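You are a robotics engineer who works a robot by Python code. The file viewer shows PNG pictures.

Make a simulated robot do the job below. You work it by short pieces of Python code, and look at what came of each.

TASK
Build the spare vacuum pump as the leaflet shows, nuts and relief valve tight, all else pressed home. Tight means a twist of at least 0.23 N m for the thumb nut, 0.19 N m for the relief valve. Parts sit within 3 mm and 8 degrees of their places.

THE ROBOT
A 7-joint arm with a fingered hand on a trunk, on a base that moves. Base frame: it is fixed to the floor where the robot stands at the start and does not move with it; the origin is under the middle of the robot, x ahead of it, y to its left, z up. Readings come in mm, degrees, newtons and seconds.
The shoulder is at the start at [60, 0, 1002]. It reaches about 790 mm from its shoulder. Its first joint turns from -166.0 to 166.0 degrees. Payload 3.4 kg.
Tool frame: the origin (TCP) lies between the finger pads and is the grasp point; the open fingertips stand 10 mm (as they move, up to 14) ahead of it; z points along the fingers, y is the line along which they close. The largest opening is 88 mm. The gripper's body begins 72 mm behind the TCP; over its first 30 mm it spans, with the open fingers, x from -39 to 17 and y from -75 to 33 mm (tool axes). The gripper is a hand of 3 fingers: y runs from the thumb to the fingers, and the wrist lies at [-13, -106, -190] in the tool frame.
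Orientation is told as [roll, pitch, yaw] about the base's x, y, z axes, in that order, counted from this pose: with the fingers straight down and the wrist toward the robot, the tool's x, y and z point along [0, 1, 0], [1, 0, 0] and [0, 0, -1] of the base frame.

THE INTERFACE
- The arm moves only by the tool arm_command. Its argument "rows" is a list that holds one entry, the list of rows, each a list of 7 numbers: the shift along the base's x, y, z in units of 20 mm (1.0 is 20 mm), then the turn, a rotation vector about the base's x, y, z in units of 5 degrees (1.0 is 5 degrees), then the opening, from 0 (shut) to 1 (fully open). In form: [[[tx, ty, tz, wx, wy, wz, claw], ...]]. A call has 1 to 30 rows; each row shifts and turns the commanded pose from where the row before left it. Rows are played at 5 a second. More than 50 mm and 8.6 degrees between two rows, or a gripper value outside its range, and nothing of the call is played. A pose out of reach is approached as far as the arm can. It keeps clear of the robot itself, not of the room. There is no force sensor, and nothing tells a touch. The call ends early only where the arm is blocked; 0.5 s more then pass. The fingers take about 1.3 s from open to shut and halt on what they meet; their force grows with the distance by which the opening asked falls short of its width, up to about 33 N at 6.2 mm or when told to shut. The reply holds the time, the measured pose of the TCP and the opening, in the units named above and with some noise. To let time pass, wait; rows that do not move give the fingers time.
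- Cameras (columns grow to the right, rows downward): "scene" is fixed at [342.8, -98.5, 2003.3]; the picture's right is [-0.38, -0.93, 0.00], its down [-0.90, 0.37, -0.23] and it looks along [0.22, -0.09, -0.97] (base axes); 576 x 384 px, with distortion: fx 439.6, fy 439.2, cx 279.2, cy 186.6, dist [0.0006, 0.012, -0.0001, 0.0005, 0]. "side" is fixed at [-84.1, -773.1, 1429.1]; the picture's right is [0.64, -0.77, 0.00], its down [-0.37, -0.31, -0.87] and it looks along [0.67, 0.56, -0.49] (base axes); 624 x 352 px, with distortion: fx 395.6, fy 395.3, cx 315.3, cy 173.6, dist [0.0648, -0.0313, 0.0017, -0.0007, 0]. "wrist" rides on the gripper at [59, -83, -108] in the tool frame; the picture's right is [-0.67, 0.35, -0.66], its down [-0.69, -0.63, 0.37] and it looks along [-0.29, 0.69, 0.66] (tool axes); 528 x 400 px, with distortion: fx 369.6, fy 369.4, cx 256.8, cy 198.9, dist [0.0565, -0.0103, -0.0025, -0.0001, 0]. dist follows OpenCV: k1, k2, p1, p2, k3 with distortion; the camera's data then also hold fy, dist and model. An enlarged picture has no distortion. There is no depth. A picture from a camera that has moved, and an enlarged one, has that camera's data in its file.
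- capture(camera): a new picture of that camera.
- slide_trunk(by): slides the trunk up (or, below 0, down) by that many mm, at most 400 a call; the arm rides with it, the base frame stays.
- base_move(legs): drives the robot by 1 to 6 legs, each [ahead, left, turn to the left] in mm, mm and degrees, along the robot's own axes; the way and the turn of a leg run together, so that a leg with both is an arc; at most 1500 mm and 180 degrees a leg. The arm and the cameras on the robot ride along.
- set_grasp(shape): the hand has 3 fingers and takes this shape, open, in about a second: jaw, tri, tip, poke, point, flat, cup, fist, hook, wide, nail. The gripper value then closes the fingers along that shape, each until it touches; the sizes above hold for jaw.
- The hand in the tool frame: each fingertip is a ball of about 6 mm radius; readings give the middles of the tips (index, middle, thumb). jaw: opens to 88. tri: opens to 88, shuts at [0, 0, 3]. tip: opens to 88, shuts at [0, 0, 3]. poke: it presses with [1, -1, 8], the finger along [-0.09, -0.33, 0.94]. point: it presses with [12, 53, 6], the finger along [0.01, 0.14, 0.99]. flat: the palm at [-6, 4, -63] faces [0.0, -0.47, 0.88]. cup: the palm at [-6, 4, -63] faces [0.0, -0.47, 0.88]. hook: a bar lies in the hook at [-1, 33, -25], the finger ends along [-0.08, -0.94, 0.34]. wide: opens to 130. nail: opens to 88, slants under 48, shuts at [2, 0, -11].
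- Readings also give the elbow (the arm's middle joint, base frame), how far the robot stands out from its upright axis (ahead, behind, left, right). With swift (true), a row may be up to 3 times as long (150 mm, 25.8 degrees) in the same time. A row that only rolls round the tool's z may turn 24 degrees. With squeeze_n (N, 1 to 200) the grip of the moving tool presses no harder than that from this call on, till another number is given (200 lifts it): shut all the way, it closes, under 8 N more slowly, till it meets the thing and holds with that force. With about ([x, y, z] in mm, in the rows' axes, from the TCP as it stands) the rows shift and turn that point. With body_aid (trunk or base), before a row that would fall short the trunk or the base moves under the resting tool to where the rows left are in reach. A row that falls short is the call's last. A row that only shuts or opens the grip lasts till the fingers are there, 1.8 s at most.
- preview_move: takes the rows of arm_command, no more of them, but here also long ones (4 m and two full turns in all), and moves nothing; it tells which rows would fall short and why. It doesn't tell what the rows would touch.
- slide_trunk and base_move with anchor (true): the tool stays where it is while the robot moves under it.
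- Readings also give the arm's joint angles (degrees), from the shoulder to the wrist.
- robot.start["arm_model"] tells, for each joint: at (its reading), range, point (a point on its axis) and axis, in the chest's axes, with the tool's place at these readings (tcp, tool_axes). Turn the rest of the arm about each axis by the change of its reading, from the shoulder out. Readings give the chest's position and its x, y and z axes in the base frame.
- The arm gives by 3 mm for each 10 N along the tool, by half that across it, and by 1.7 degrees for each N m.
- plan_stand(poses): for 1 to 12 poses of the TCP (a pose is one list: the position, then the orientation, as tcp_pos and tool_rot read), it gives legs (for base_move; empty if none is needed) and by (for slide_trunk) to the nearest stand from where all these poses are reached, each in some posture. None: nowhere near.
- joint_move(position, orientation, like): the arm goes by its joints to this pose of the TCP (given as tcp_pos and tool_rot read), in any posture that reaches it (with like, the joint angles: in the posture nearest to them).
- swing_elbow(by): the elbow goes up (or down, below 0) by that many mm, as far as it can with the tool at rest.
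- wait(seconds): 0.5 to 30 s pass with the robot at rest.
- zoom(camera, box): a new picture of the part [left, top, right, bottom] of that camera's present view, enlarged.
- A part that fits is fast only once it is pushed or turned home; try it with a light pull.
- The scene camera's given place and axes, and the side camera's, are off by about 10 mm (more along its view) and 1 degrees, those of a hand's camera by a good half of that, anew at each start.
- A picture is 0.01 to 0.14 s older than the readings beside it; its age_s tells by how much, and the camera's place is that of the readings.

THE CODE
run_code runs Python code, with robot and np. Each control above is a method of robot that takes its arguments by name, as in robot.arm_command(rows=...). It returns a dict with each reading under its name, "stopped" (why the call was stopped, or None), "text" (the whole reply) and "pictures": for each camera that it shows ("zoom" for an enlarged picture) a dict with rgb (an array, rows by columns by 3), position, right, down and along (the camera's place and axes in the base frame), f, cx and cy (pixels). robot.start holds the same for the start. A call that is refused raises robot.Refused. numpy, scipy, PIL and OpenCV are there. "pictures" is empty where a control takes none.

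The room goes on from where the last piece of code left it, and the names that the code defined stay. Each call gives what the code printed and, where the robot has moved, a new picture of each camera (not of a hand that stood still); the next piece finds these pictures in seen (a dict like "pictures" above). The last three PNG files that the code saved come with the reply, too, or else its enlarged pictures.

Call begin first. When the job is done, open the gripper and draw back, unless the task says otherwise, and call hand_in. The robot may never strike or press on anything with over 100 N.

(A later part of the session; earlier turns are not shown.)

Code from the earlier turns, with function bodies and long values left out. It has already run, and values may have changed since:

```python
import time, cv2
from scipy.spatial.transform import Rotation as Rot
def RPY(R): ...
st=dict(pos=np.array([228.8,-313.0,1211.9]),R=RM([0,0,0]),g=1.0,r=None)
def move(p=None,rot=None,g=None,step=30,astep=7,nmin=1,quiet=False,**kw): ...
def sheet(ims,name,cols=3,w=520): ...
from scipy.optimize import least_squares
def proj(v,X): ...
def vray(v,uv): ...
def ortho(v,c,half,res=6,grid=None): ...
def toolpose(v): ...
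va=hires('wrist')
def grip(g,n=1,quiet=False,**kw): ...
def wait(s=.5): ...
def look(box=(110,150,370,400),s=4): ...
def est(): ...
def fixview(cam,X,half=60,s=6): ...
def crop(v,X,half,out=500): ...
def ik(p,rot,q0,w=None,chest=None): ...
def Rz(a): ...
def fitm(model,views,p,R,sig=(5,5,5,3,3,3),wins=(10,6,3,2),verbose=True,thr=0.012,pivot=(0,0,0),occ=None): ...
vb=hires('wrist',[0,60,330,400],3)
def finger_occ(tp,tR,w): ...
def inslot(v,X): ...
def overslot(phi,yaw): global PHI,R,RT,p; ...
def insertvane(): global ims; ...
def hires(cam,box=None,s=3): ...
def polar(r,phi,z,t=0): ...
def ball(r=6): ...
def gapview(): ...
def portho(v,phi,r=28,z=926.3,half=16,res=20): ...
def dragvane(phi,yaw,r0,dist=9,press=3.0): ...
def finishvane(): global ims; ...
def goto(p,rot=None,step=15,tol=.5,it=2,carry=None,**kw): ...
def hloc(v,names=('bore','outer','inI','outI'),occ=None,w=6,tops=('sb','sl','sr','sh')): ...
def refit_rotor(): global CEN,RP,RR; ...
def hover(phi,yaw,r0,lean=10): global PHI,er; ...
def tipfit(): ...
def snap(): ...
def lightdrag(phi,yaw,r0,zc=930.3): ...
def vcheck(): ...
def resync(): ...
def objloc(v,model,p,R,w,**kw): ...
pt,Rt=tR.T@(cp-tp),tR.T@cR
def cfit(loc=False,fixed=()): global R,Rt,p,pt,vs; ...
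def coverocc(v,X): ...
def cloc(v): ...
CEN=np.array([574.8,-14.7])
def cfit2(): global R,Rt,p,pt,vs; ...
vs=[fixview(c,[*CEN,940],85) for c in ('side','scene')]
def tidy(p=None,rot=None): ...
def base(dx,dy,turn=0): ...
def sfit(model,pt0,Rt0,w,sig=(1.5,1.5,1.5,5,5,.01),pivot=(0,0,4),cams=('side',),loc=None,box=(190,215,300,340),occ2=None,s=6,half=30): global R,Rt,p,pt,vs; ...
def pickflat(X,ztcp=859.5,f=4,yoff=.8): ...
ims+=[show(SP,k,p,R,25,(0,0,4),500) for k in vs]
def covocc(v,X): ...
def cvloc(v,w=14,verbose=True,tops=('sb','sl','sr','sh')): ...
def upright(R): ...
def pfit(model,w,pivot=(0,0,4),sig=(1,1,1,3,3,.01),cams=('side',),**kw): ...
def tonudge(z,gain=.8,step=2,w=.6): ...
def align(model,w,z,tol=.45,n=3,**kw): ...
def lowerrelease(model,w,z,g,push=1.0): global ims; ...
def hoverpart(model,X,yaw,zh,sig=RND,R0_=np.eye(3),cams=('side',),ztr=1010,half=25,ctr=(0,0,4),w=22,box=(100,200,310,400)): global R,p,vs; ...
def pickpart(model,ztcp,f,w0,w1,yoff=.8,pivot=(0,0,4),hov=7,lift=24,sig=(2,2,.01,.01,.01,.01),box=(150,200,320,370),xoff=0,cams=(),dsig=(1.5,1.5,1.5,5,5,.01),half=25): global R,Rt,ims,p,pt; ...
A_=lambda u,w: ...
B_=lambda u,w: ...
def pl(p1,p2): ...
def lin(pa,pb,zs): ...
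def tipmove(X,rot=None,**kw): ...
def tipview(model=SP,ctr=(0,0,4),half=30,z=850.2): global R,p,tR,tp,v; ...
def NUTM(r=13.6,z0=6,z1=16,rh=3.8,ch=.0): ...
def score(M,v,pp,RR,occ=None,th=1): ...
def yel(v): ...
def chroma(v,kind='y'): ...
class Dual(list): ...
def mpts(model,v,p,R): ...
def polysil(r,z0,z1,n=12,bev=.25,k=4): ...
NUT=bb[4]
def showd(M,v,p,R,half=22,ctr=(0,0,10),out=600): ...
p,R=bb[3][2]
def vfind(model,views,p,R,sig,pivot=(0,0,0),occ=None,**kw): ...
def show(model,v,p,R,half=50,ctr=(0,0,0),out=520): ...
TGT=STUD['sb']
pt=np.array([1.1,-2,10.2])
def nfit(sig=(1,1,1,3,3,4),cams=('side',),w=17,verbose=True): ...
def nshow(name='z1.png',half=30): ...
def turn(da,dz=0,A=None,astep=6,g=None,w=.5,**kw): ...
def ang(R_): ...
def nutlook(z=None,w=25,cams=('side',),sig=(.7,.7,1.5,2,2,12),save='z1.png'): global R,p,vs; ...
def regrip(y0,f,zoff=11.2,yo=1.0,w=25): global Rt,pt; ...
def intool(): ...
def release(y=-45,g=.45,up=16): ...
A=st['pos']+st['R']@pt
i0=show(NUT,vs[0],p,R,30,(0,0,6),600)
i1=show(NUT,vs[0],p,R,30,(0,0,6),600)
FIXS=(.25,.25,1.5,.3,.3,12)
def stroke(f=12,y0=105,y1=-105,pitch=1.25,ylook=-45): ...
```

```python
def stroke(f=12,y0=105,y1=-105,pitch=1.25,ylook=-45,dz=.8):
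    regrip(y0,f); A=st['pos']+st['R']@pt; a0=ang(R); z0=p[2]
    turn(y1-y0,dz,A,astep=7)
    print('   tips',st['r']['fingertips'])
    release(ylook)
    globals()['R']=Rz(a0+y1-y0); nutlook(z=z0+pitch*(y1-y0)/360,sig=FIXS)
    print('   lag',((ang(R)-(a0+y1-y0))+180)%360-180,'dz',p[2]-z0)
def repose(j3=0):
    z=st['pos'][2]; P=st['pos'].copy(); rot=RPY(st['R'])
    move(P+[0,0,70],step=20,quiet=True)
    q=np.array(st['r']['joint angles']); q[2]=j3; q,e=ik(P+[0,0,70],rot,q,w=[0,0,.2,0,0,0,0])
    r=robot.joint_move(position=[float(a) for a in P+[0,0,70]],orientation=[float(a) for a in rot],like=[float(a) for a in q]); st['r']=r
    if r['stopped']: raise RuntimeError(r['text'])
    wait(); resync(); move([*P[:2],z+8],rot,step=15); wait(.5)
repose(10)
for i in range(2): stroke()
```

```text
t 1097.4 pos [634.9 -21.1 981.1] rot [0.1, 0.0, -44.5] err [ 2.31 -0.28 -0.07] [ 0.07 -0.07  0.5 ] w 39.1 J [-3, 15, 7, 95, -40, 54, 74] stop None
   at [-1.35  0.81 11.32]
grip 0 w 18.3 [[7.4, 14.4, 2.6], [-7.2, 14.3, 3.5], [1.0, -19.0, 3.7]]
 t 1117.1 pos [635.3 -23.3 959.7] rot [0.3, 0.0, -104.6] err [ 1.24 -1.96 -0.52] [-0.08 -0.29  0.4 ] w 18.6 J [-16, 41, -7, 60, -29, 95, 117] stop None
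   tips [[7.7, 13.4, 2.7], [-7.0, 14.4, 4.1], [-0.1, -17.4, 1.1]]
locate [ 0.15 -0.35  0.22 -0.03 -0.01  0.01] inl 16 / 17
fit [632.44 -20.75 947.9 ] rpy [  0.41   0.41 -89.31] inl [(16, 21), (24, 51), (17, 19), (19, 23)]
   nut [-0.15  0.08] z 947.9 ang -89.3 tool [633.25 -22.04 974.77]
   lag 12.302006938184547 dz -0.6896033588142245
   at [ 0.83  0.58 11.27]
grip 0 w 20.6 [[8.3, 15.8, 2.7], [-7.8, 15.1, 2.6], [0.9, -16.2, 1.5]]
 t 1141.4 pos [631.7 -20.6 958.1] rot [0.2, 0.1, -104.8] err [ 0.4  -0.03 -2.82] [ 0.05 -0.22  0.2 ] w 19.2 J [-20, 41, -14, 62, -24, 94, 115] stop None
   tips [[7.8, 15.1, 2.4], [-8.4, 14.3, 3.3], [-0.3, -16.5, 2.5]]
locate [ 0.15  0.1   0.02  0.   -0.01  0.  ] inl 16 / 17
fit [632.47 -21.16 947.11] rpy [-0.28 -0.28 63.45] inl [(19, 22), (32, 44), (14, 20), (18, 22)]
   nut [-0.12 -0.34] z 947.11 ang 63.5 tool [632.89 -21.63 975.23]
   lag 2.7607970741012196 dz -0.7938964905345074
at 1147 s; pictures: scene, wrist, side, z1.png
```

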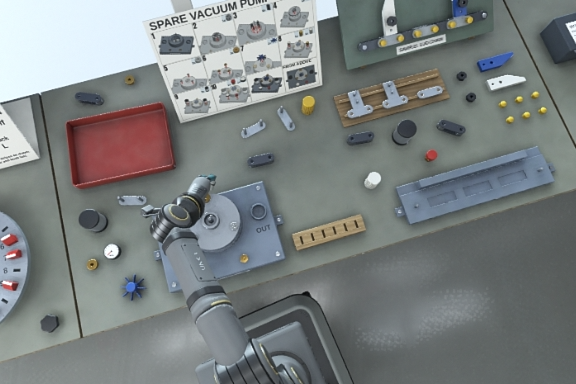

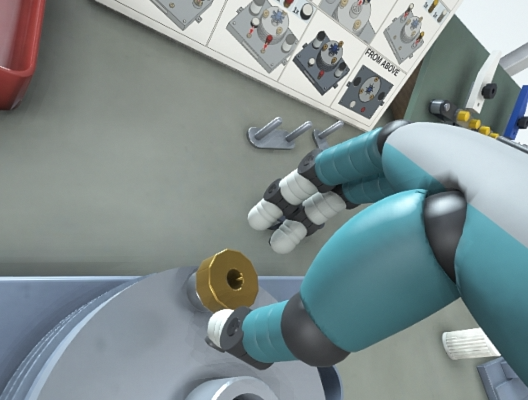

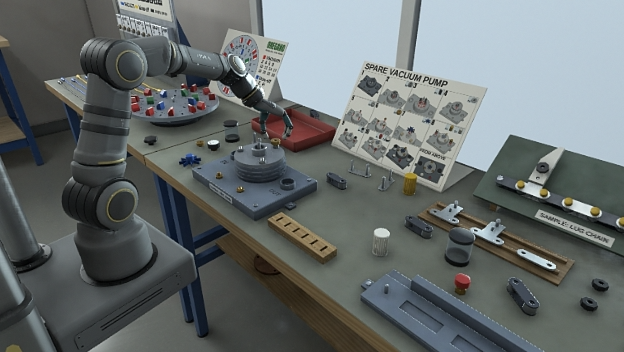

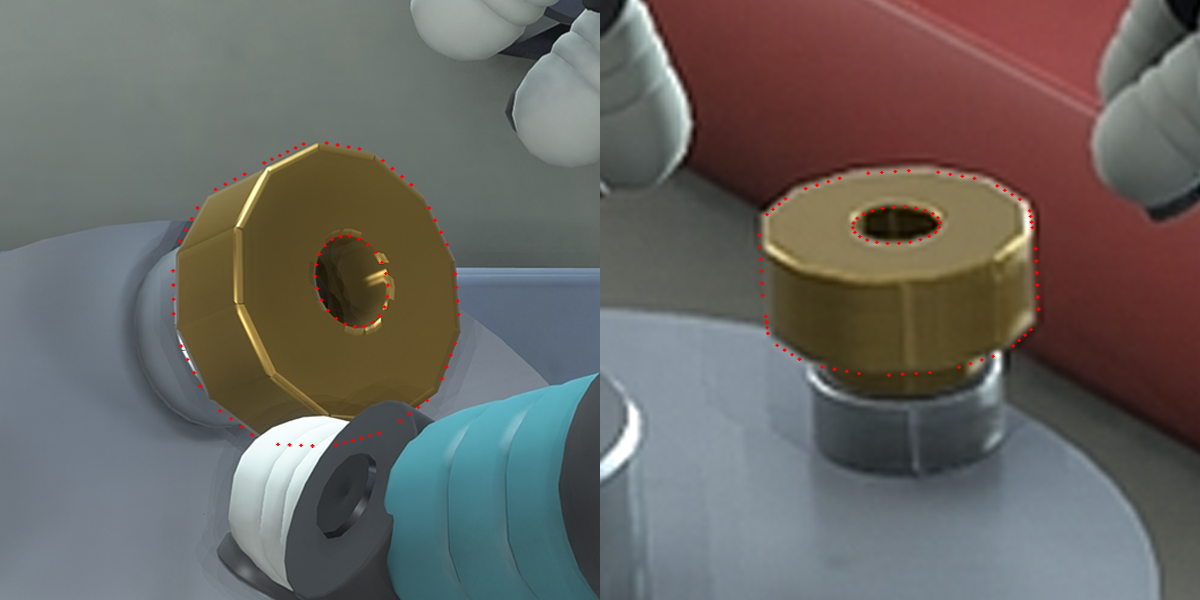

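```python
def nutang(a_guess,w=17,model=None,ctr=(0,0,9),loc=None,span=13):
    global p,R,vs
    model=model or NUT
    v=look((150,190,330,360),5); tp,tR=toolpose(v); vs=[v]; occ=finger_occ(tp,tR,w); vc=chroma(v,getattr(model,'kind','y')); best=None
    P0_=np.r_[TGT,p[2]]
    for da in (-span*.6,0,span*.6):
        pp,RR=fitm(model,[vc],P0_,Rz(a_guess+da),(1.5,1.5,.01,.01,.01,10),wins=(9,5,3,2),pivot=ctr,occ=occ,verbose=False); sc=score(model,vc,pp,RR,occ,th=1.0)
        if best is None or sc>best[0]: best=(sc,pp,RR)
    a=a_guess+((ang(best[2])-a_guess+15)%30-15); R=Rz(a)
    return a,RPY(tR)[2],best[0],best[1],tp
def tighten(f,y0,n,step=12,stop=3,zoff=11.2,astep=4):
    global ims
    regrip(y0,f,zoff); A=st['pos']+st['R']@pt
    a,h,sc,pp,tp=nutang(ang(R)); a0,h0=a,h; print('start',round(a,1),round(h,1),sc,st['r']['fingertips']); ims=[show(NUT,vs[0],pp,R,30,(0,0,6),400)]; still=0
    for i in range(n):
        with contextlib.redirect_stdout(io.StringIO()): turn(-step,0,A,astep=astep)
        a1,h,sc,pp,tp=nutang(a-step/2); print('hand %.1f nut %.1f (d %.1f) sc %d'%(h-h0,a1-a0,a1-a,sc),'err',(tp-st['pos']).round(1),round(h-RPY(st['R'])[2],2),st['r']['fingertips'])
        still=still+1 if a-a1<step*.2 else 0; a=a1; ims.append(show(NUT,vs[0],pp,R,30,(0,0,6),400))
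        if still>=stop: break
    sheet(ims[:1]+ims[-7:],'z2.png',4,400)
import contextlib,io
tighten(20,60,12)
```

```text
at [ 0.6   1.18 10.48]
grip 0 w 18.2 [[7.8, 13.8, 2.7], [-8.5, 14.6, 2.6], [-0.1, -17.1, 2.4]]
start 61.9 60.0 14 [[7.8, 13.8, 2.7], [-7.9, 13.5, 3.9], [-0.5, -17.6, 2.7]]
hand -11.7 nut -10.9 (d -10.9) sc 15 err [ 0.3 -0.9 -2.4] 0.23 [[7.8, 13.8, 2.7], [-7.9, 13.5, 3.9], [-1.8, -17.0, 1.8]]
hand -24.0 nut -26.3 (d -15.4) sc 22 err [ 0.8 -0.8 -2.1] -0.0 [[7.8, 13.8, 2.7], [-7.9, 13.5, 3.9], [0.5, -18.4, 2.1]]
hand -35.9 nut -38.0 (d -11.7) sc 26 err [ 1.7 -0.6 -1.3] 0.11 [[7.8, 13.8, 2.7], [-6.7, 13.4, 2.7], [0.9, -17.8, 2.9]]
hand -47.9 nut -51.3 (d -13.4) sc 22 err [ 1.  -1.1 -2.3] 0.04 [[8.0, 12.4, 2.2], [-6.7, 13.4, 2.7], [-0.1, -17.0, 3.2]]
hand -59.9 nut -61.5 (d -10.2) sc 20 err [-0.2 -0.8 -2.5] 0.09 [[8.0, 12.4, 2.2], [-6.7, 13.4, 2.7], [-0.1, -17.0, 3.2]]
hand -71.8 nut -72.3 (d -10.8) sc 19 err [-0.  -0.4 -2.7] 0.17 [[8.0, 12.4, 2.2], [-6.7, 13.4, 2.7], [-1.2, -18.2, 2.3]]
hand -84.2 nut -87.2 (d -14.8) sc 22 err [ 0.4 -0.6 -1.7] -0.21 [[8.3, 13.9, 2.8], [-8.0, 12.9, 3.5], [-0.3, -18.1, 2.9]]
hand -95.9 nut -90.7 (d -3.5) sc 17 err [ 0.6 -0.2 -2.8] 0.04 [[8.2, 12.6, 2.8], [-8.0, 12.9, 3.5], [-0.8, -18.2, 2.6]]
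hand -107.8 nut -108.2 (d -17.5) sc 20 err [-0.7 -0.3 -2.1] 0.18 [[8.2, 12.6, 2.8], [-8.0, 12.9, 3.5], [0.1, -17.5, 3.0]]
hand -119.8 nut -123.0 (d -14.8) sc 18 err [-0.7 -0.2 -2.5] 0.2 [[8.2, 12.6, 2.8], [-8.0, 12.9, 3.5], [0.1, -17.5, 3.0]]
hand -131.9 nut -132.3 (d -9.3) sc 19 err [ 0.   0.8 -1.6] 0.12 [[8.2, 12.6, 2.8], [-8.0, 12.9, 3.5], [0.1, -17.5, 3.0]]
hand -143.9 nut -141.1 (d -8.8) sc 19 err [-0.2  0.  -1.9] 0.1 [[7.2, 13.1, 3.5], [-8.0, 12.9, 3.5], [-2.0, -18.8, 1.9]]
at 1177 s; pictures: scene, wrist, side, z2.png
```

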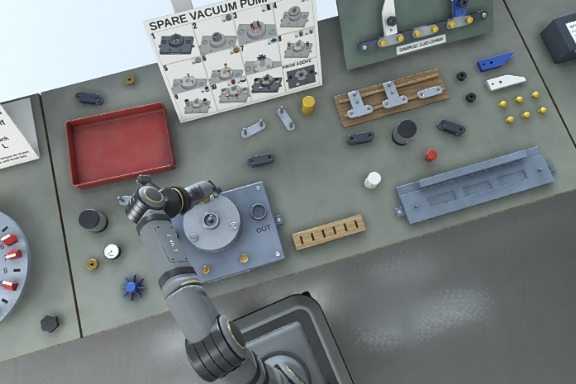

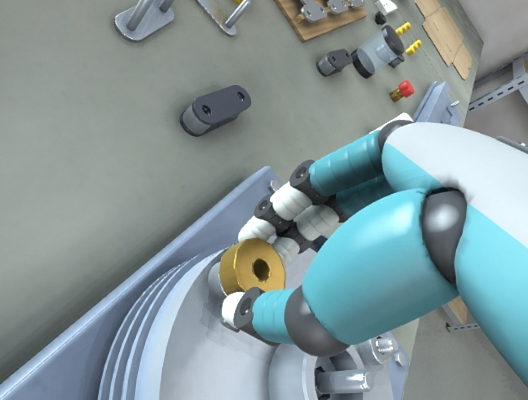

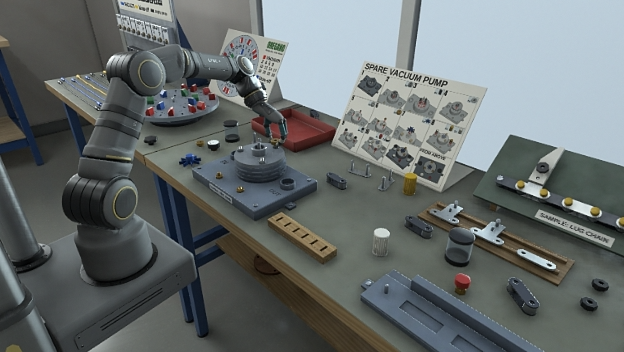

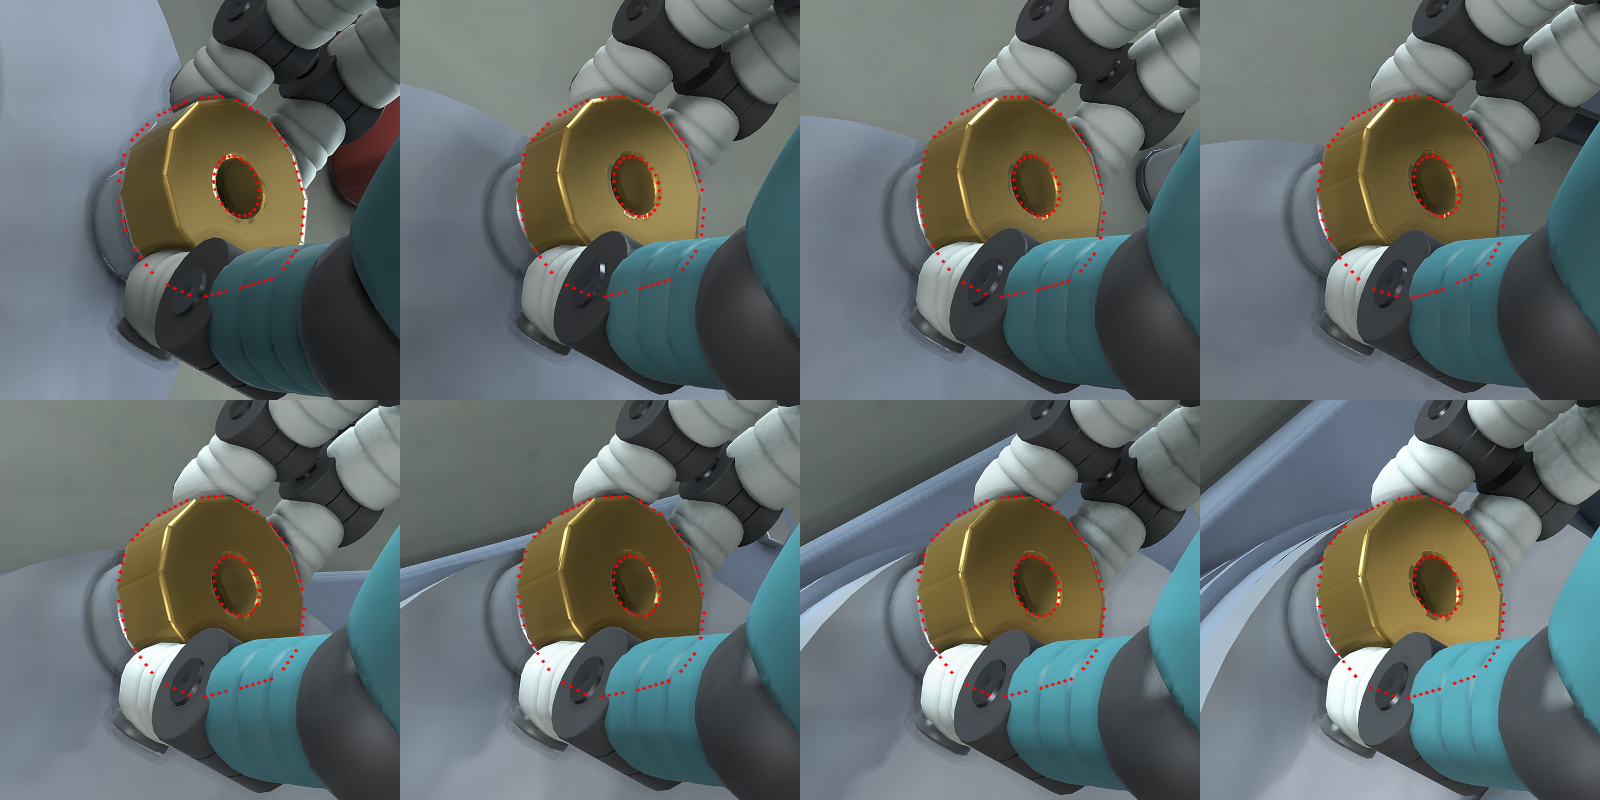

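```python
from scipy import ndimage as ndi, optimize as opt
def polyang(v,c,r=13.6,n=12,occ=None,res=12,dbg=False):
    half=r+5; im=ortho(v,c,half,res).astype(np.float32); g=np.log(im.mean(2)+15)
    gm=np.hypot(ndi.gaussian_filter(g,1.6,order=(1,0)),ndi.gaussian_filter(g,1.6,order=(0,1)))
    ch=(np.minimum(im[...,0],im[...,1])-im[...,2])/(im.sum(2)+30) if KIND[0]=='y' else (im[...,0]-im[...,1:].max(2))/(im.sum(2)+30)
    gm+=2*np.hypot(ndi.gaussian_filter(ch,1.6,order=(1,0)),ndi.gaussian_filter(ch,1.6,order=(0,1)))
    gm=np.sqrt(ndi.gaussian_filter(gm,1.2)); N=g.shape[0]; t=np.radians(np.arange(0,360,1.5)); U=np.c_[np.cos(t),np.sin(t)]
    if occ is not None:
        k=~occ(v,np.c_[c[:2]+(r+.8)*U,np.full(len(t),c[2])]); t=t[k]; U=U[k]
    s=2*np.pi/n
    def P(x): 
        rr=x[3]*np.cos(s/2)/np.cos((t-np.radians(x[0]))%s-s/2); return x[1:3]+rr[:,None]*U
    def f(x):
        Q=P(x); return -ndi.map_coordinates(gm,[(N-1)/2-Q[:,0]*res,(N-1)/2-Q[:,1]*res],order=1).mean()+.02*max(0,abs(x[3]-r)-.5)
    c0=sorted([(f(np.array([a,dx,dy,r])),a,dx,dy) for a in np.arange(0,360/n,5) for dx in np.arange(-1.5,1.6,.3) for dy in np.arange(-1.5,1.6,.3)])[:8]
    rs=[opt.minimize(f,[a,dx,dy,r],method='Nelder-Mead',options=dict(xatol=.02,fatol=1e-5,initial_simplex=np.array([a,dx,dy,r])+np.r_[np.zeros((1,4)),np.diag([4,.2,.2,.2])])) for _,a,dx,dy in c0]
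    x=min(rs,key=lambda k:k.fun).x; o=np.ascontiguousarray(im.astype(np.uint8))
    for q in P(x)[::2]: o[int((N-1)/2-q[0]*res),int((N-1)/2-q[1]*res)]=(255,0,0)
    return x,o
KIND=['y']; TOP=[14.1,13.6,12]
def nutang(a_guess,w=17):
    global R,vs
    v=look((150,190,330,360),5); tp,tR=toolpose(v); vs=[v]
    x,o=polyang(v,np.r_[TGT,p[2]+TOP[0]],TOP[1],TOP[2],occ=finger_occ(tp,tR,w)); s=360/TOP[2]
    a=a_guess+((x[0]-a_guess+s/2)%s-s/2); R=Rz(a)
    return a,RPY(tR)[2],x[1:].round(1),o,tp
def steps(A,n,step=12,stop=3,astep=4,w=17):
    global ims
    a,h,x,o,tp=nutang(ang(R),w); a0,h0=a,h; print('start',round(a,1),round(h,1),x,st['r']['fingertips']); ims=[o]; still=0
    for i in range(n):
        with contextlib.redirect_stdout(io.StringIO()): turn(-step,0,A,astep=astep)
        a1,h,x,o,tp=nutang(a-step/2,w); print('hand %.1f nut %.1f (d %.1f)'%(h-h0,a1-a0,a1-a),x,'err',(tp-st['pos']).round(1),round(h-RPY(st['R'])[2],2),st['r']['fingertips'])
        still=still+1 if a-a1<step*.2 else 0; a=a1; ims.append(o)
        if still>=stop: break
    sheet(ims[:1]+ims[1:][-7:],'z2.png',4,400)
def tighten(f,y0,n,step=12,stop=3,zoff=11.2,astep=4):
    global A
    regrip(y0,f,zoff); A=st['pos']+st['R']@pt; steps(A,n,step,stop,astep)
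A=st['pos']+st['R']@pt
steps(A,3,8)
```

```text
start -79.1 -83.9 [-0.2  0.1 13.7] [[7.2, 13.1, 3.5], [-8.0, 12.9, 3.5], [-2.0, -18.8, 1.9]]
hand -8.0 nut -7.3 (d -7.3) [-0.7  1.2 13.7] err [-0.5  1.5 -1.7] 0.1 [[7.2, 13.1, 3.5], [-8.0, 12.9, 3.5], [-1.2, -17.5, 2.4]]
hand -15.8 nut -16.5 (d -9.2) [ 0.1  0.2 13.7] err [-0.3  0.4 -1.9] 0.3 [[7.2, 13.3, 2.3], [-8.0, 12.9, 3.5], [0.9, -18.5, 2.5]]
hand -23.8 nut -23.4 (d -6.8) [ 0.2 -0.1 13.4] err [-0.6  0.2 -2.5] 0.32 [[7.2, 13.3, 2.3], [-8.0, 12.9, 3.5], [0.9, -18.5, 2.5]]
at 1181 s; pictures: scene, wrist, side, z2.png
```

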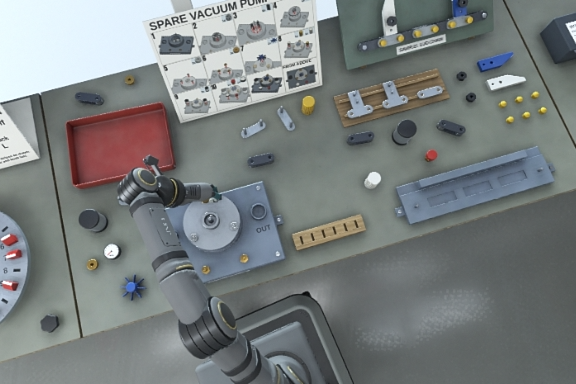

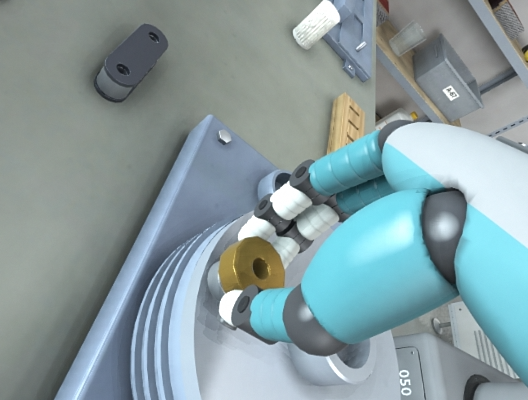

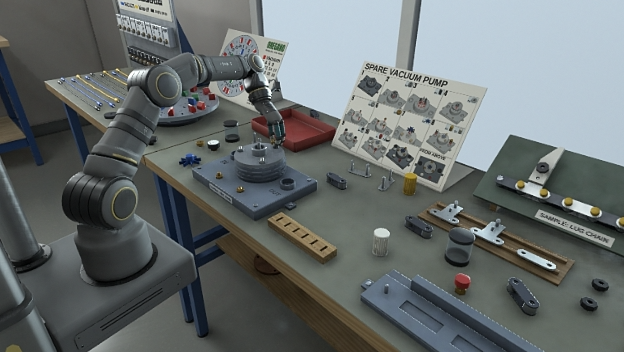

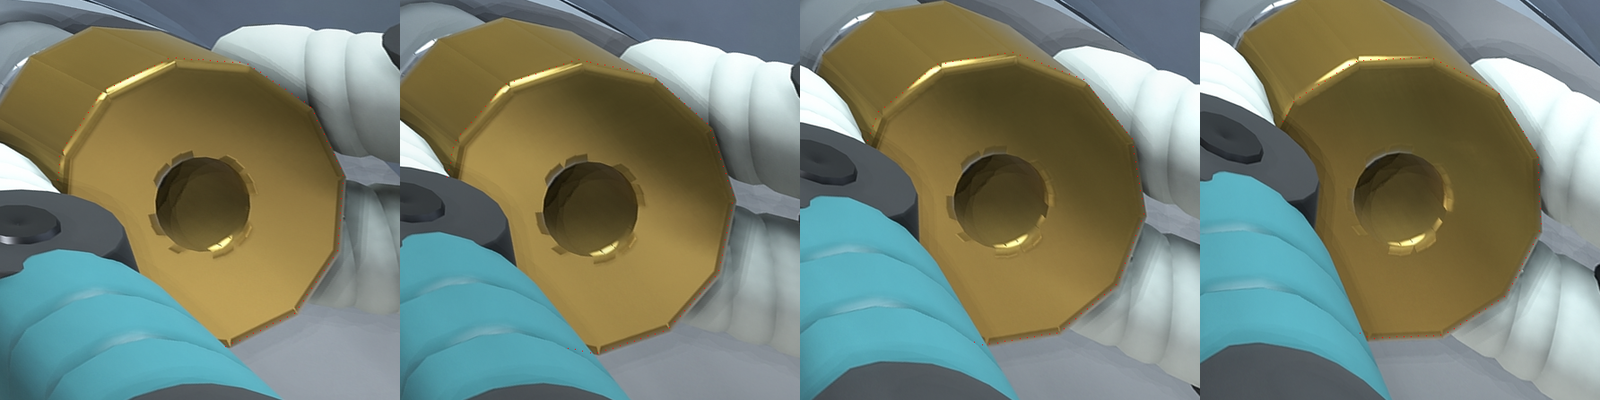

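```python
release(); nutlook(z=946.6,sig=FIXS)
tighten(20,70,14)
```

```text
locate [-0.42 -0.25  0.05 -0.02  0.03 -0.01] inl 16 / 17
fit [632.43 -21.02 946.68] rpy [  0.15   0.25 -89.27] inl [(17, 25), (21, 44), (16, 21), (19, 21)]
   nut [-0.16 -0.2 ] z 946.68 ang -89.3 tool [633.16 -21.06 973.44]
   at [-0.55  1.71 10.47]
grip 0 w 18.2 [[7.4, 11.9, 4.2], [-7.3, 14.1, 3.1], [0.7, -18.3, 1.9]]
start -102.2 70.0 [-0.3 -0.1 13.5] [[7.4, 11.9, 4.2], [-7.3, 14.1, 3.1], [0.7, -18.3, 1.9]]
hand -11.5 nut -1.1 (d -1.1) [ 0.4  0.4 13.3] err [-0.3  1.1 -1.4] 0.47 [[8.3, 11.8, 2.4], [-6.9, 13.8, 3.4], [-2.8, -18.2, 1.7]]
hand -23.4 nut -10.6 (d -9.6) [ 0.4  0.6 13.6] err [-0.3  2.2 -1.8] 0.58 [[8.3, 11.8, 2.4], [-6.9, 13.8, 3.4], [-1.4, -18.0, 1.4]]
hand -35.7 nut -21.9 (d -11.3) [-0.9  0.  13.4] err [-0.8  1.9 -1.8] 0.32 [[8.3, 11.8, 2.4], [-6.9, 13.8, 3.4], [-0.3, -17.6, 2.1]]
hand -47.6 nut -22.7 (d -0.8) [-0.6 -0.3 13.3] err [ 0.6  1.2 -2. ] 0.44 [[8.7, 9.9, 3.1], [-7.7, 13.8, 3.0], [-2.4, -17.5, 2.0]]
hand -59.6 nut -34.8 (d -12.1) [-2.2  0.3 13.3] err [-0.5  0.9 -2.5] 0.42 [[7.7, 12.2, 3.9], [-7.7, 13.8, 3.0], [0.0, -17.8, 2.4]]
hand -71.7 nut -43.5 (d -8.7) [ 0.   0.1 14.1] err [ 3.2  4.9 -1.5] 0.34 [[7.4, 5.8, 3.2], [-6.2, 12.3, 2.1], [10.8, 0.3, -3.0]]
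hand -83.8 nut -59.2 (d -15.7) [ 1.9  0.4 14.1] err [ 5.6  4.2 -0.1] 0.2 [[2.8, 7.0, 3.1], [-13.3, 9.8, 4.3], [11.1, 2.1, -2.1]]
hand -95.7 nut -66.4 (d -7.2) [-0.7 -0.  13.8] err [ 7.6  2.  -0.6] 0.32 [[3.7, 6.7, 4.0], [-13.0, 7.9, 2.6], [10.3, 6.2, -3.8]]
hand -107.6 nut -63.4 (d 3.0) [-0.3  0.9 13.1] err [ 8.3  2.4 -0.1] 0.44 [[3.7, 6.7, 4.0], [-13.2, 8.0, 3.7], [10.3, 6.2, -3.8]]
hand -120.0 nut -65.6 (d -2.2) [-0.5 -0.5 13.7] err [ 7.3 -4.3 -0.3] 0.03 [[3.7, 6.7, 4.0], [-7.0, 7.1, 3.1], [10.5, 6.4, -4.3]]
hand -131.8 nut -66.7 (d -1.1) [-0.2  1.3 13.3] err [ 6.7 -4.6 -1.7] 0.21 [[3.7, 6.7, 4.0], [-5.7, 7.8, 2.8], [10.5, 6.4, -4.3]]
at 1214 s; pictures: scene, wrist, side, z1.png, z2.png
```

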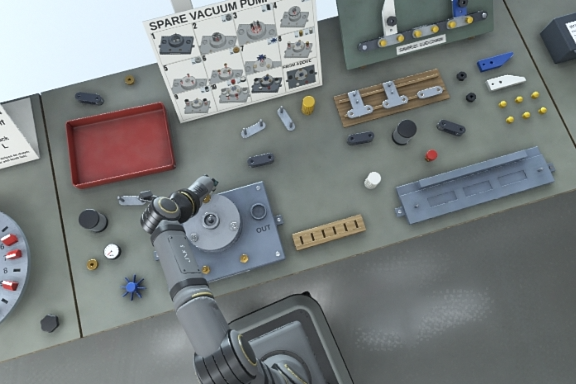

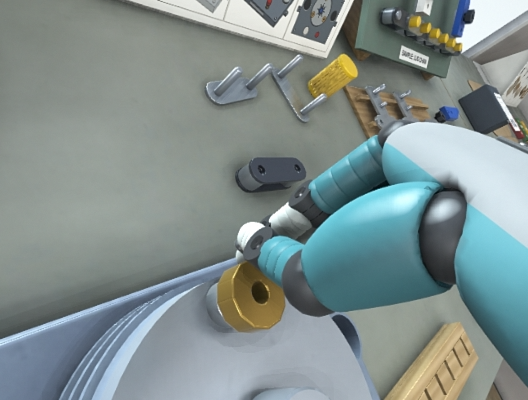

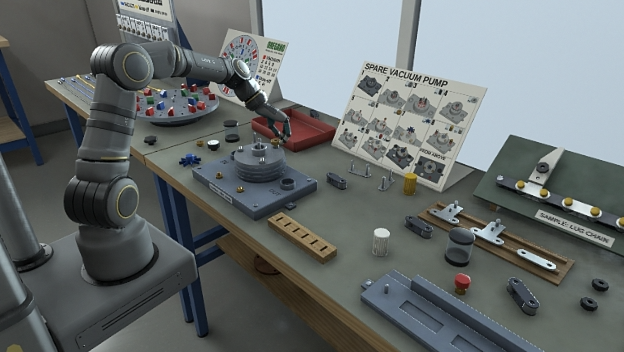

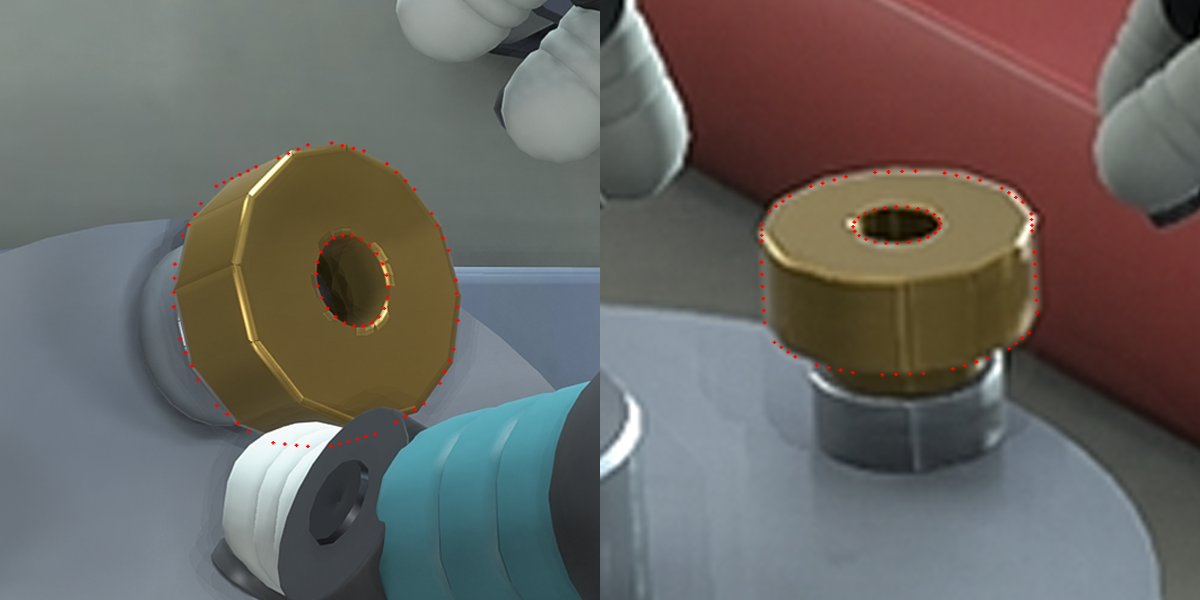

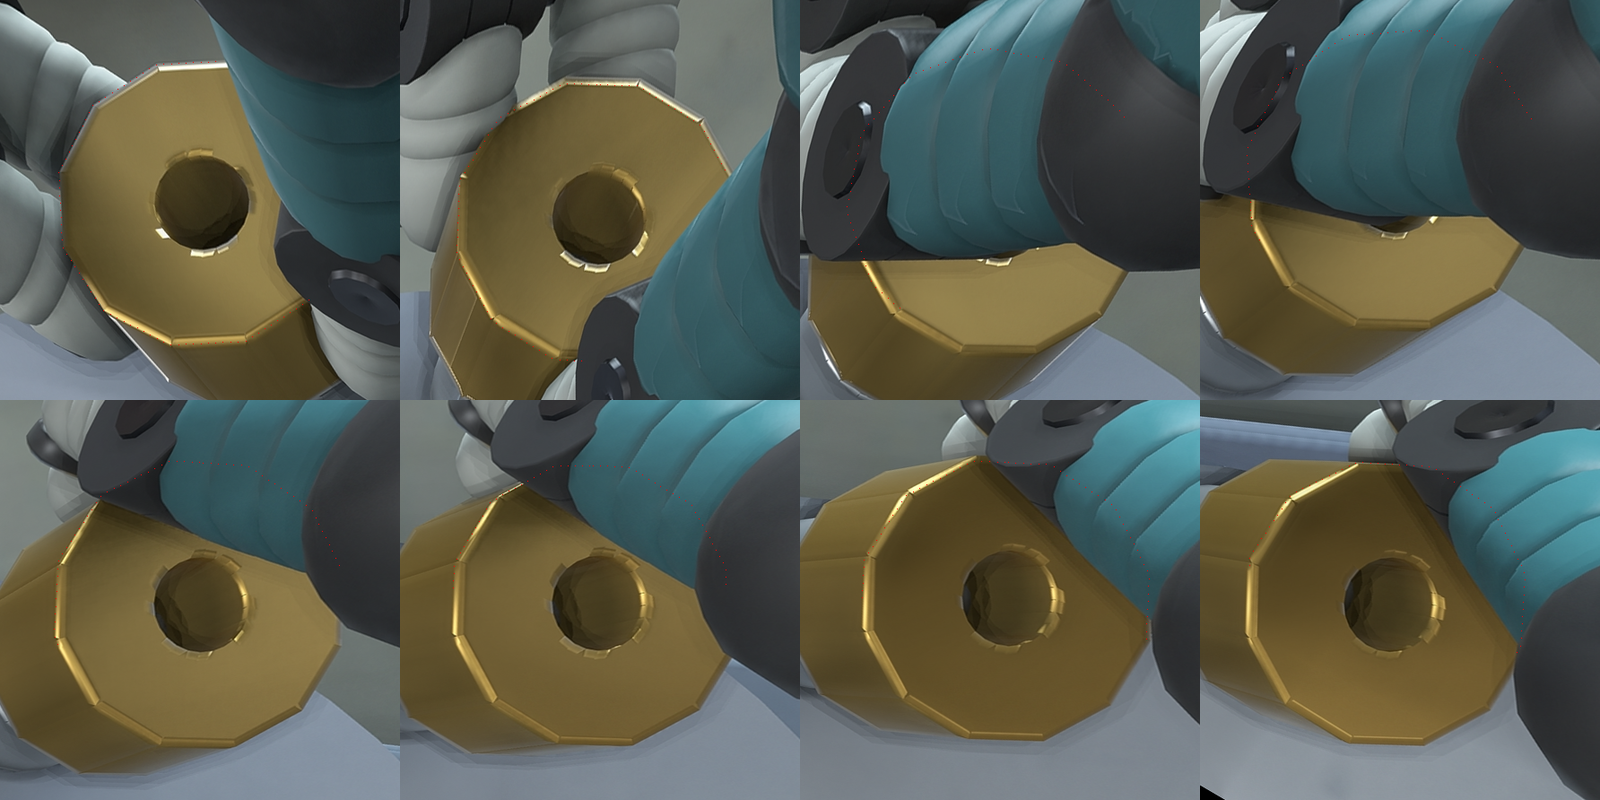

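```python
move(st['pos']+[9,-7,0],step=3); move(st['pos']+[0,0,22],step=4); grip(.45); wait(.5)
move([*TGT,st['pos'][2]],[0,0,-45]); wait(); R=Rz(-135); nutlook(z=946.6,sig=FIXS)
a,h,x,o,tp=nutang(-135,25); print(a,x); sheet([o],'z2.png',1,400)
```

```text
t 1215.7 pos [643.7 -33.  957.8] rot [0.4, -0.2, -62.0] err [ 1.36 -4.07 -1.5 ] [ 0.01 -0.45  0.  ] w 0.0 J [-27, 24, -22, 88, -31, 59, 84] stop None
 t 1217.3 pos [642.5 -29.1 980.4] rot [0.3, -0.2, -61.8] err [ 0.16 -0.17 -0.9 ] [-0.04 -0.36  0.2 ] w 0.0 J [-27, 23, -21, 85, -30, 63, 82] stop None
grip 0.45 w 38.5 [[7.3, 26.4, 3.0], [-6.5, 26.2, 2.6], [0.6, -27.3, 3.1]]
 t 1220.1 pos [633.3 -22.3 979.5] rot [0.2, -0.4, -45.0] err [ 0.71 -1.48 -1.8 ] [-0.14 -0.42  0.  ] w 38.7 J [-26, 15, -19, 96, -32, 51, 71] stop None
locate [-0.43  0.26 -0.23  0.03  0.03 -0.02] inl 16 / 17
fit [632.45 -21.08 946.69] rpy [   0.25    0.17 -118.07] inl [(14, 23), (20, 47), (16, 21), (21, 24)]
   nut [-0.14 -0.26] z 946.69 ang -118.1 tool [633.   -21.21 979.44]
-135.53255776435833 [ 0.2 -0.7 13.7]
at 1221 s; pictures: scene, wrist, side, z1.png, z2.png
```

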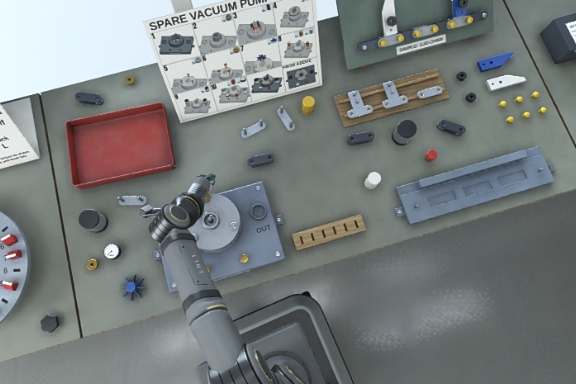

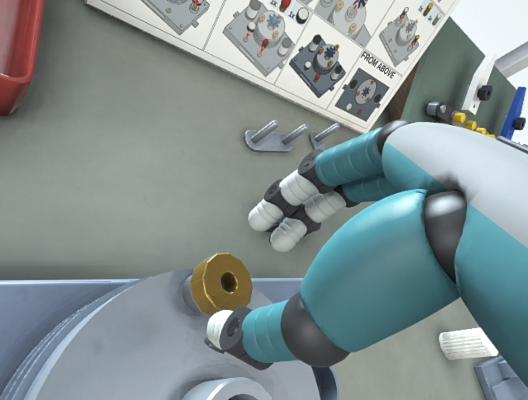

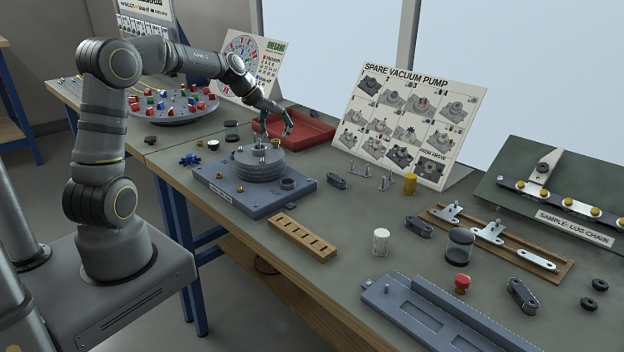

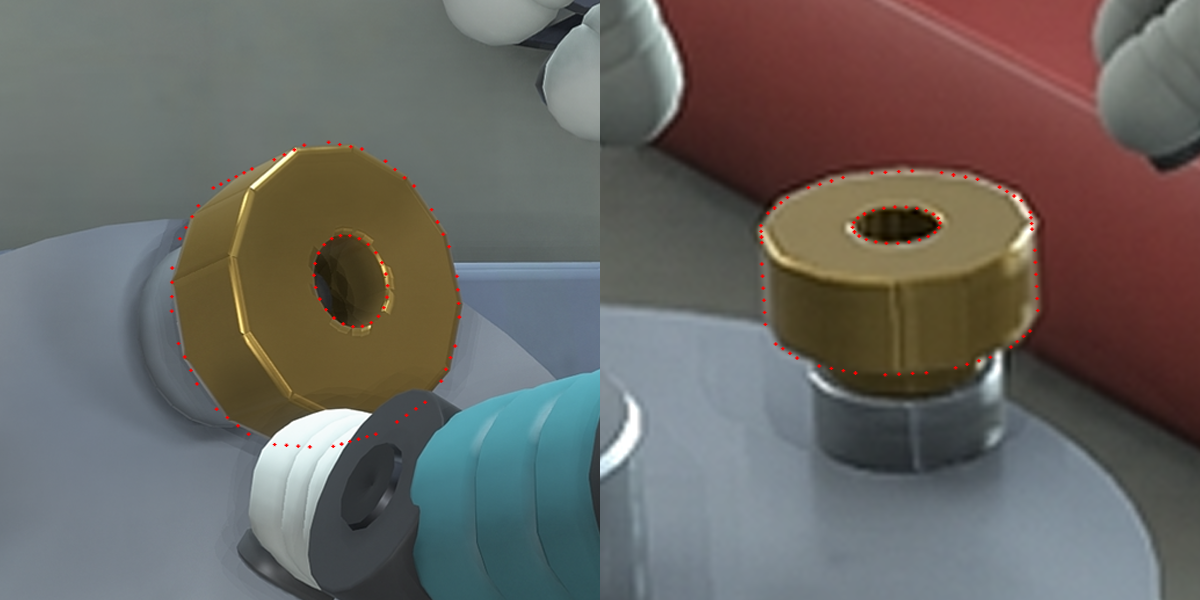

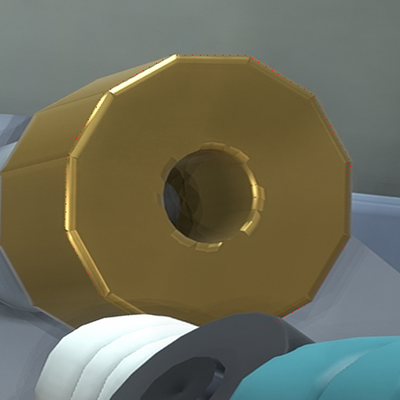

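```python
def yaws(n=6):
    o=[]
    for i in range(n):
        a_,b_=est(); o.append([*a_,*Rot.from_matrix(b_@st['R'].T).as_rotvec(degrees=True)])
    return np.array(o)
o=yaws(10); print(o[:,3:].round(2).T); print(o.std(0))
```

```text
[[ 0.01  0.01  0.01  0.01  0.01  0.01  0.01  0.01  0.01  0.01]
 [-0.38 -0.38 -0.38 -0.38 -0.38 -0.38 -0.38 -0.38 -0.38 -0.38]
 [-0.17 -0.17 -0.17 -0.17 -0.17 -0.17 -0.17 -0.17 -0.17 -0.17]]
[0. 0. 0. 0. 0. 0.]
at 1221 s; pictures: 4239_zoom.png, 4240_zoom.png, 4241_zoom.png
```

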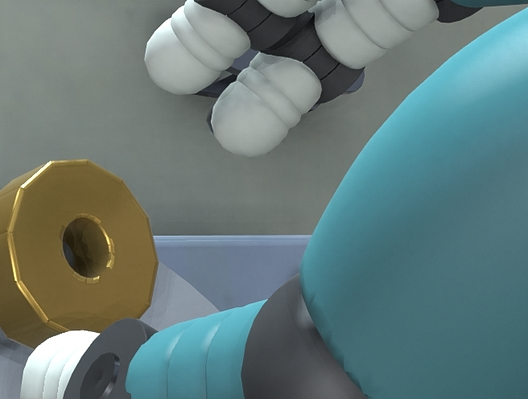

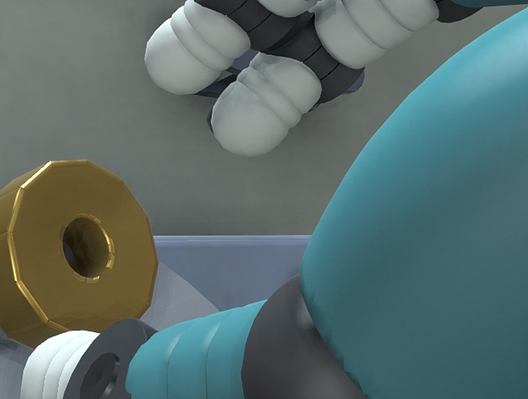

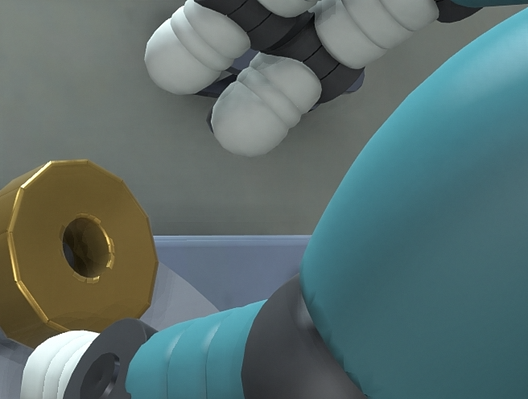

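```python
def scenept(v,uv):
    o,d=vray(v,uv); cand=[]
    if d[2]<-1e-3:
        X=o+d*(938.3-o[2])/d[2]
        if np.linalg.norm(X[:2]-CEN[:2])<72: return X
        X=o+d*(882.2-o[2])/d[2]; q=Rz(6)@(X-np.r_[CEN[:2],0])
        if -130<q[0]<75 and abs(q[1])<150: return X
        cand.append((850.2-o[2])/d[2])
    n=np.array([1,-.1,-.55]); t=(np.dot(n,[891,-26,855])-n@o)/(n@d)
    if t>0 and -460<(o+t*d)[1]<-26 and 850<(o+t*d)[2]<1130: cand.append(t)
    t=min(cand) if cand else 1500
    X=o+d*t
    if X[0]<400+.105*X[1] or X[0]>1110: X=o+d*max(t,1200)
    return X
def wview(): return hires('wrist',[0,0,528,400],2)
def handmask(v):
    H,W=v['rgb'].shape[:2]; m=np.full((H,W),255,np.uint8); s=W/528
    cv2.fillPoly(m,[(np.array([[190,230],[235,190],[300,135],[390,105],[528,120],[528,400],[420,400],[340,385],[200,365]])*s).astype(np.int32)],0); return m
def springback(va,vb):
    ga,gb=[cv2.GaussianBlur(cv2.cvtColor(k['rgb'],cv2.COLOR_RGB2GRAY),(0,0),1) for k in (va,vb)]
    gb=np.clip((gb-gb.mean())*ga.std()/gb.std()+ga.mean(),0,255).astype(np.uint8)
    f=cv2.goodFeaturesToTrack(ga,400,.005,9,mask=handmask(va),blockSize=7); g,ok,er=cv2.calcOpticalFlowPyrLK(ga,gb,f,None,winSize=(21,21),maxLevel=3)
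    f,g=f[ok[:,0]>0,0],g[ok[:,0]>0,0]; X=np.array([scenept(va,u) for u in f]); tp,tR=toolpose(va); u0=proj(va,X)
    def res(d): 
        Ri=Rot.from_rotvec(d[3:],degrees=True).as_matrix(); return (proj(va,tp+(X-tp-d[:3])@Ri)-u0-(g-f)).ravel()
    s=least_squares(res,np.zeros(6),loss='cauchy',f_scale=.3); r=np.abs(s.fun)
    print('   spring-back shift',s.x[:3].round(2),'turn',s.x[3:].round(3),'n',len(f),'med',np.median(r).round(2),'=> twist %.2f Nm'%(-s.x[5]/1.7)); return s.x
def place(y0,zoff=11.2,yo=1.0,xo=0,w=25,loc=None):
    global pt,Rt
    zn=p[2]; loc=loc or (lambda v:cvloc(v,w,verbose=False))
    move([*TGT,st['pos'][2]],[0,0,(y0+RPY(st['R'])[2])/2],astep=8.5,quiet=True); move(None,[0,0,y0],astep=8.5,quiet=True); wait(.5)
    for i,zz in enumerate((zn+zoff+12,zn+zoff,zn+zoff,zn+zoff)):
        v=look((60,170,330,400),4); loc(v); tp,tR=toolpose(v)
        e=np.r_[TGT+yo*tR[:2,1]+xo*tR[:2,0],zz]-tp
        if np.linalg.norm(e[:2])>4: raise RuntimeError('off %s'%e)
        if i>=2 and np.linalg.norm(e[:2])<.6: break
        move(st['pos']+e*([.85,.85,1] if i<2 else .6),step=4,quiet=True); wait(.6)
    else: v=look((60,170,330,400),4); loc(v); tp,tR=toolpose(v)
    pt,Rt=tR.T@(np.r_[TGT,zn]-tp),tR.T@R; print('   part in tool',pt.round(1))
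def twist(y0,da,g=.13,f=200,gopen=.45,**kw):
    global A,va,vb
    place(y0,**kw); a0,h,x,o0,tp=nutang(ang(R),25); A=st['pos']+st['R']@pt
    grip(g,squeeze_n=f); wait(.6); print('   w',st['r']['grip_width'],st['r']['fingertips'])
    turn(-da,0,A,astep=3); print('   tips',st['r']['fingertips']); va=wview()
    grip(gopen,quiet=True); wait(.5); vb=wview(); s=springback(va,vb)
    a1,h,x,o1,tp=nutang(a0-min(da,20)/2,25); print('   nut %.1f -> %.1f (%.1f)'%(a0,a1,a1-a0)); sheet([o0,crop(va,np.r_[TGT,p[2]+9],35,440),o1],'z2.png',3,440)
    move(st['pos']+[0,0,16],step=6,quiet=True); wait(.5)
    return -s[5]/1.7,a1-a0
R=Rz(-135.5); p[2]=946.7
twist(-30,12)
```

```text
part in tool [ 0.1 -1.  11.1]
grip 0.13 w 16.2 [[9.4, 13.6, 3.0], [-4.2, 14.1, 2.3], [0.0, -15.7, 1.6]]
   w 16.5 [[8.9, 15.0, 3.2], [-7.6, 13.6, 1.6], [-0.9, -16.1, 1.7]]
 t 1231.1 pos [631.9 -20.5 957.2] rot [0.3, 0.1, -41.6] err [-0.91  0.19 -1.32] [ 0.29 -0.13  0.4 ] w 16.5 J [-26, 16, -19, 99, -32, 45, 69] stop None
   tips [[7.8, 14.5, 3.3], [-7.8, 15.4, 2.3], [-4.2, -15.4, 1.4]]
   spring-back shift [ 0.92 -0.43 -0.15] turn [ 0.09 -0.1  -0.24] n 277 med 0.1 => twist 0.14 Nm
   nut -135.7 -> -136.0 (-0.3)
at 1235 s; pictures: scene, wrist, side, z2.png
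```

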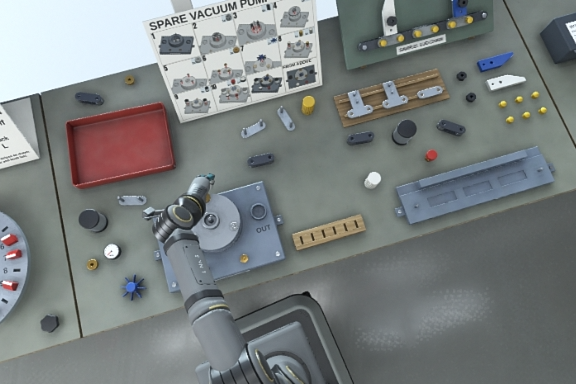

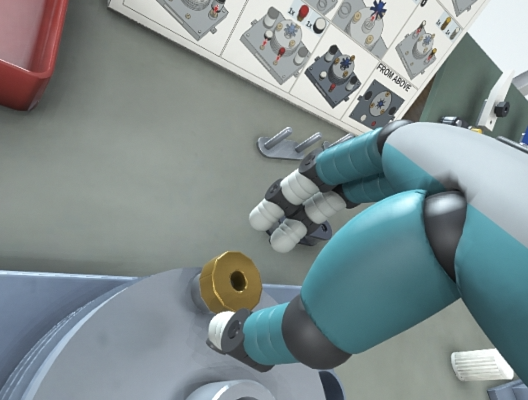

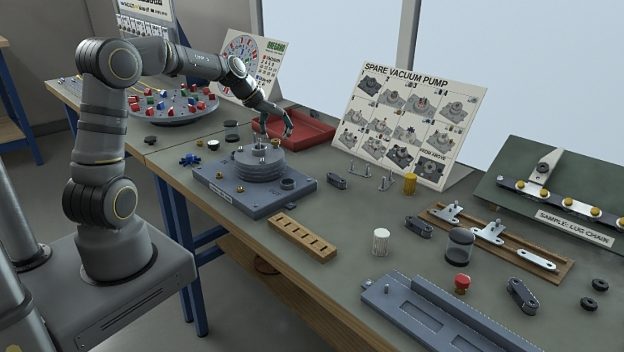

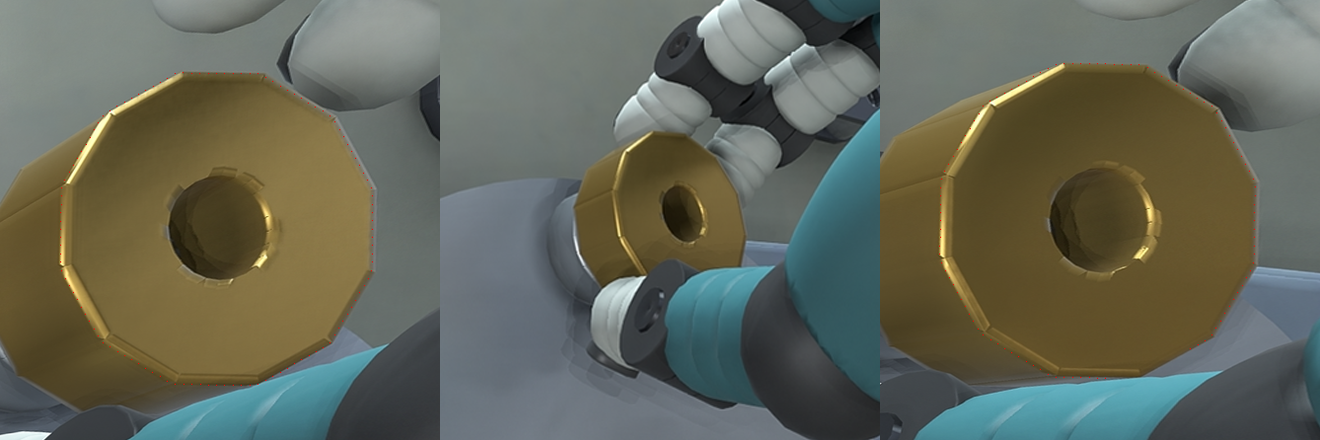

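```python
sheet(ims[:6],'z1.png',6,300)
twist(-20,24,g=.09,xo=-1)
```

```text
part in tool [ 1.4 -1.  10.7]
grip 0.09 w 12.5 [[10.3, 12.8, 2.7], [-5.4, 13.6, 2.6], [-1.3, -16.3, 2.3]]
   w 12.8 [[6.8, 14.3, 4.6], [-4.3, 13.0, 3.2], [1.2, -16.5, 0.8]]
 t 1244.8 pos [631.  -23.7 956.3] rot [-0.1, -0.2, -43.7] err [-0.65 -1.31 -2.12] [-0.21 -0.07  0.3 ] w 12.2 J [-27, 16, -20, 99, -33, 46, 71] stop None
   tips [[9.9, 12.9, 3.0], [-6.3, 10.7, 3.1], [-3.8, -15.7, 2.3]]
   spring-back shift [ 0.65  2.17 -0.19] turn [ 0.1  -0.22  0.03] n 268 med 0.19 => twist -0.01 Nm
   nut -136.0 -> -136.0 (0.0)
at 1248 s; pictures: scene, wrist, side, z1.png, z2.png
```

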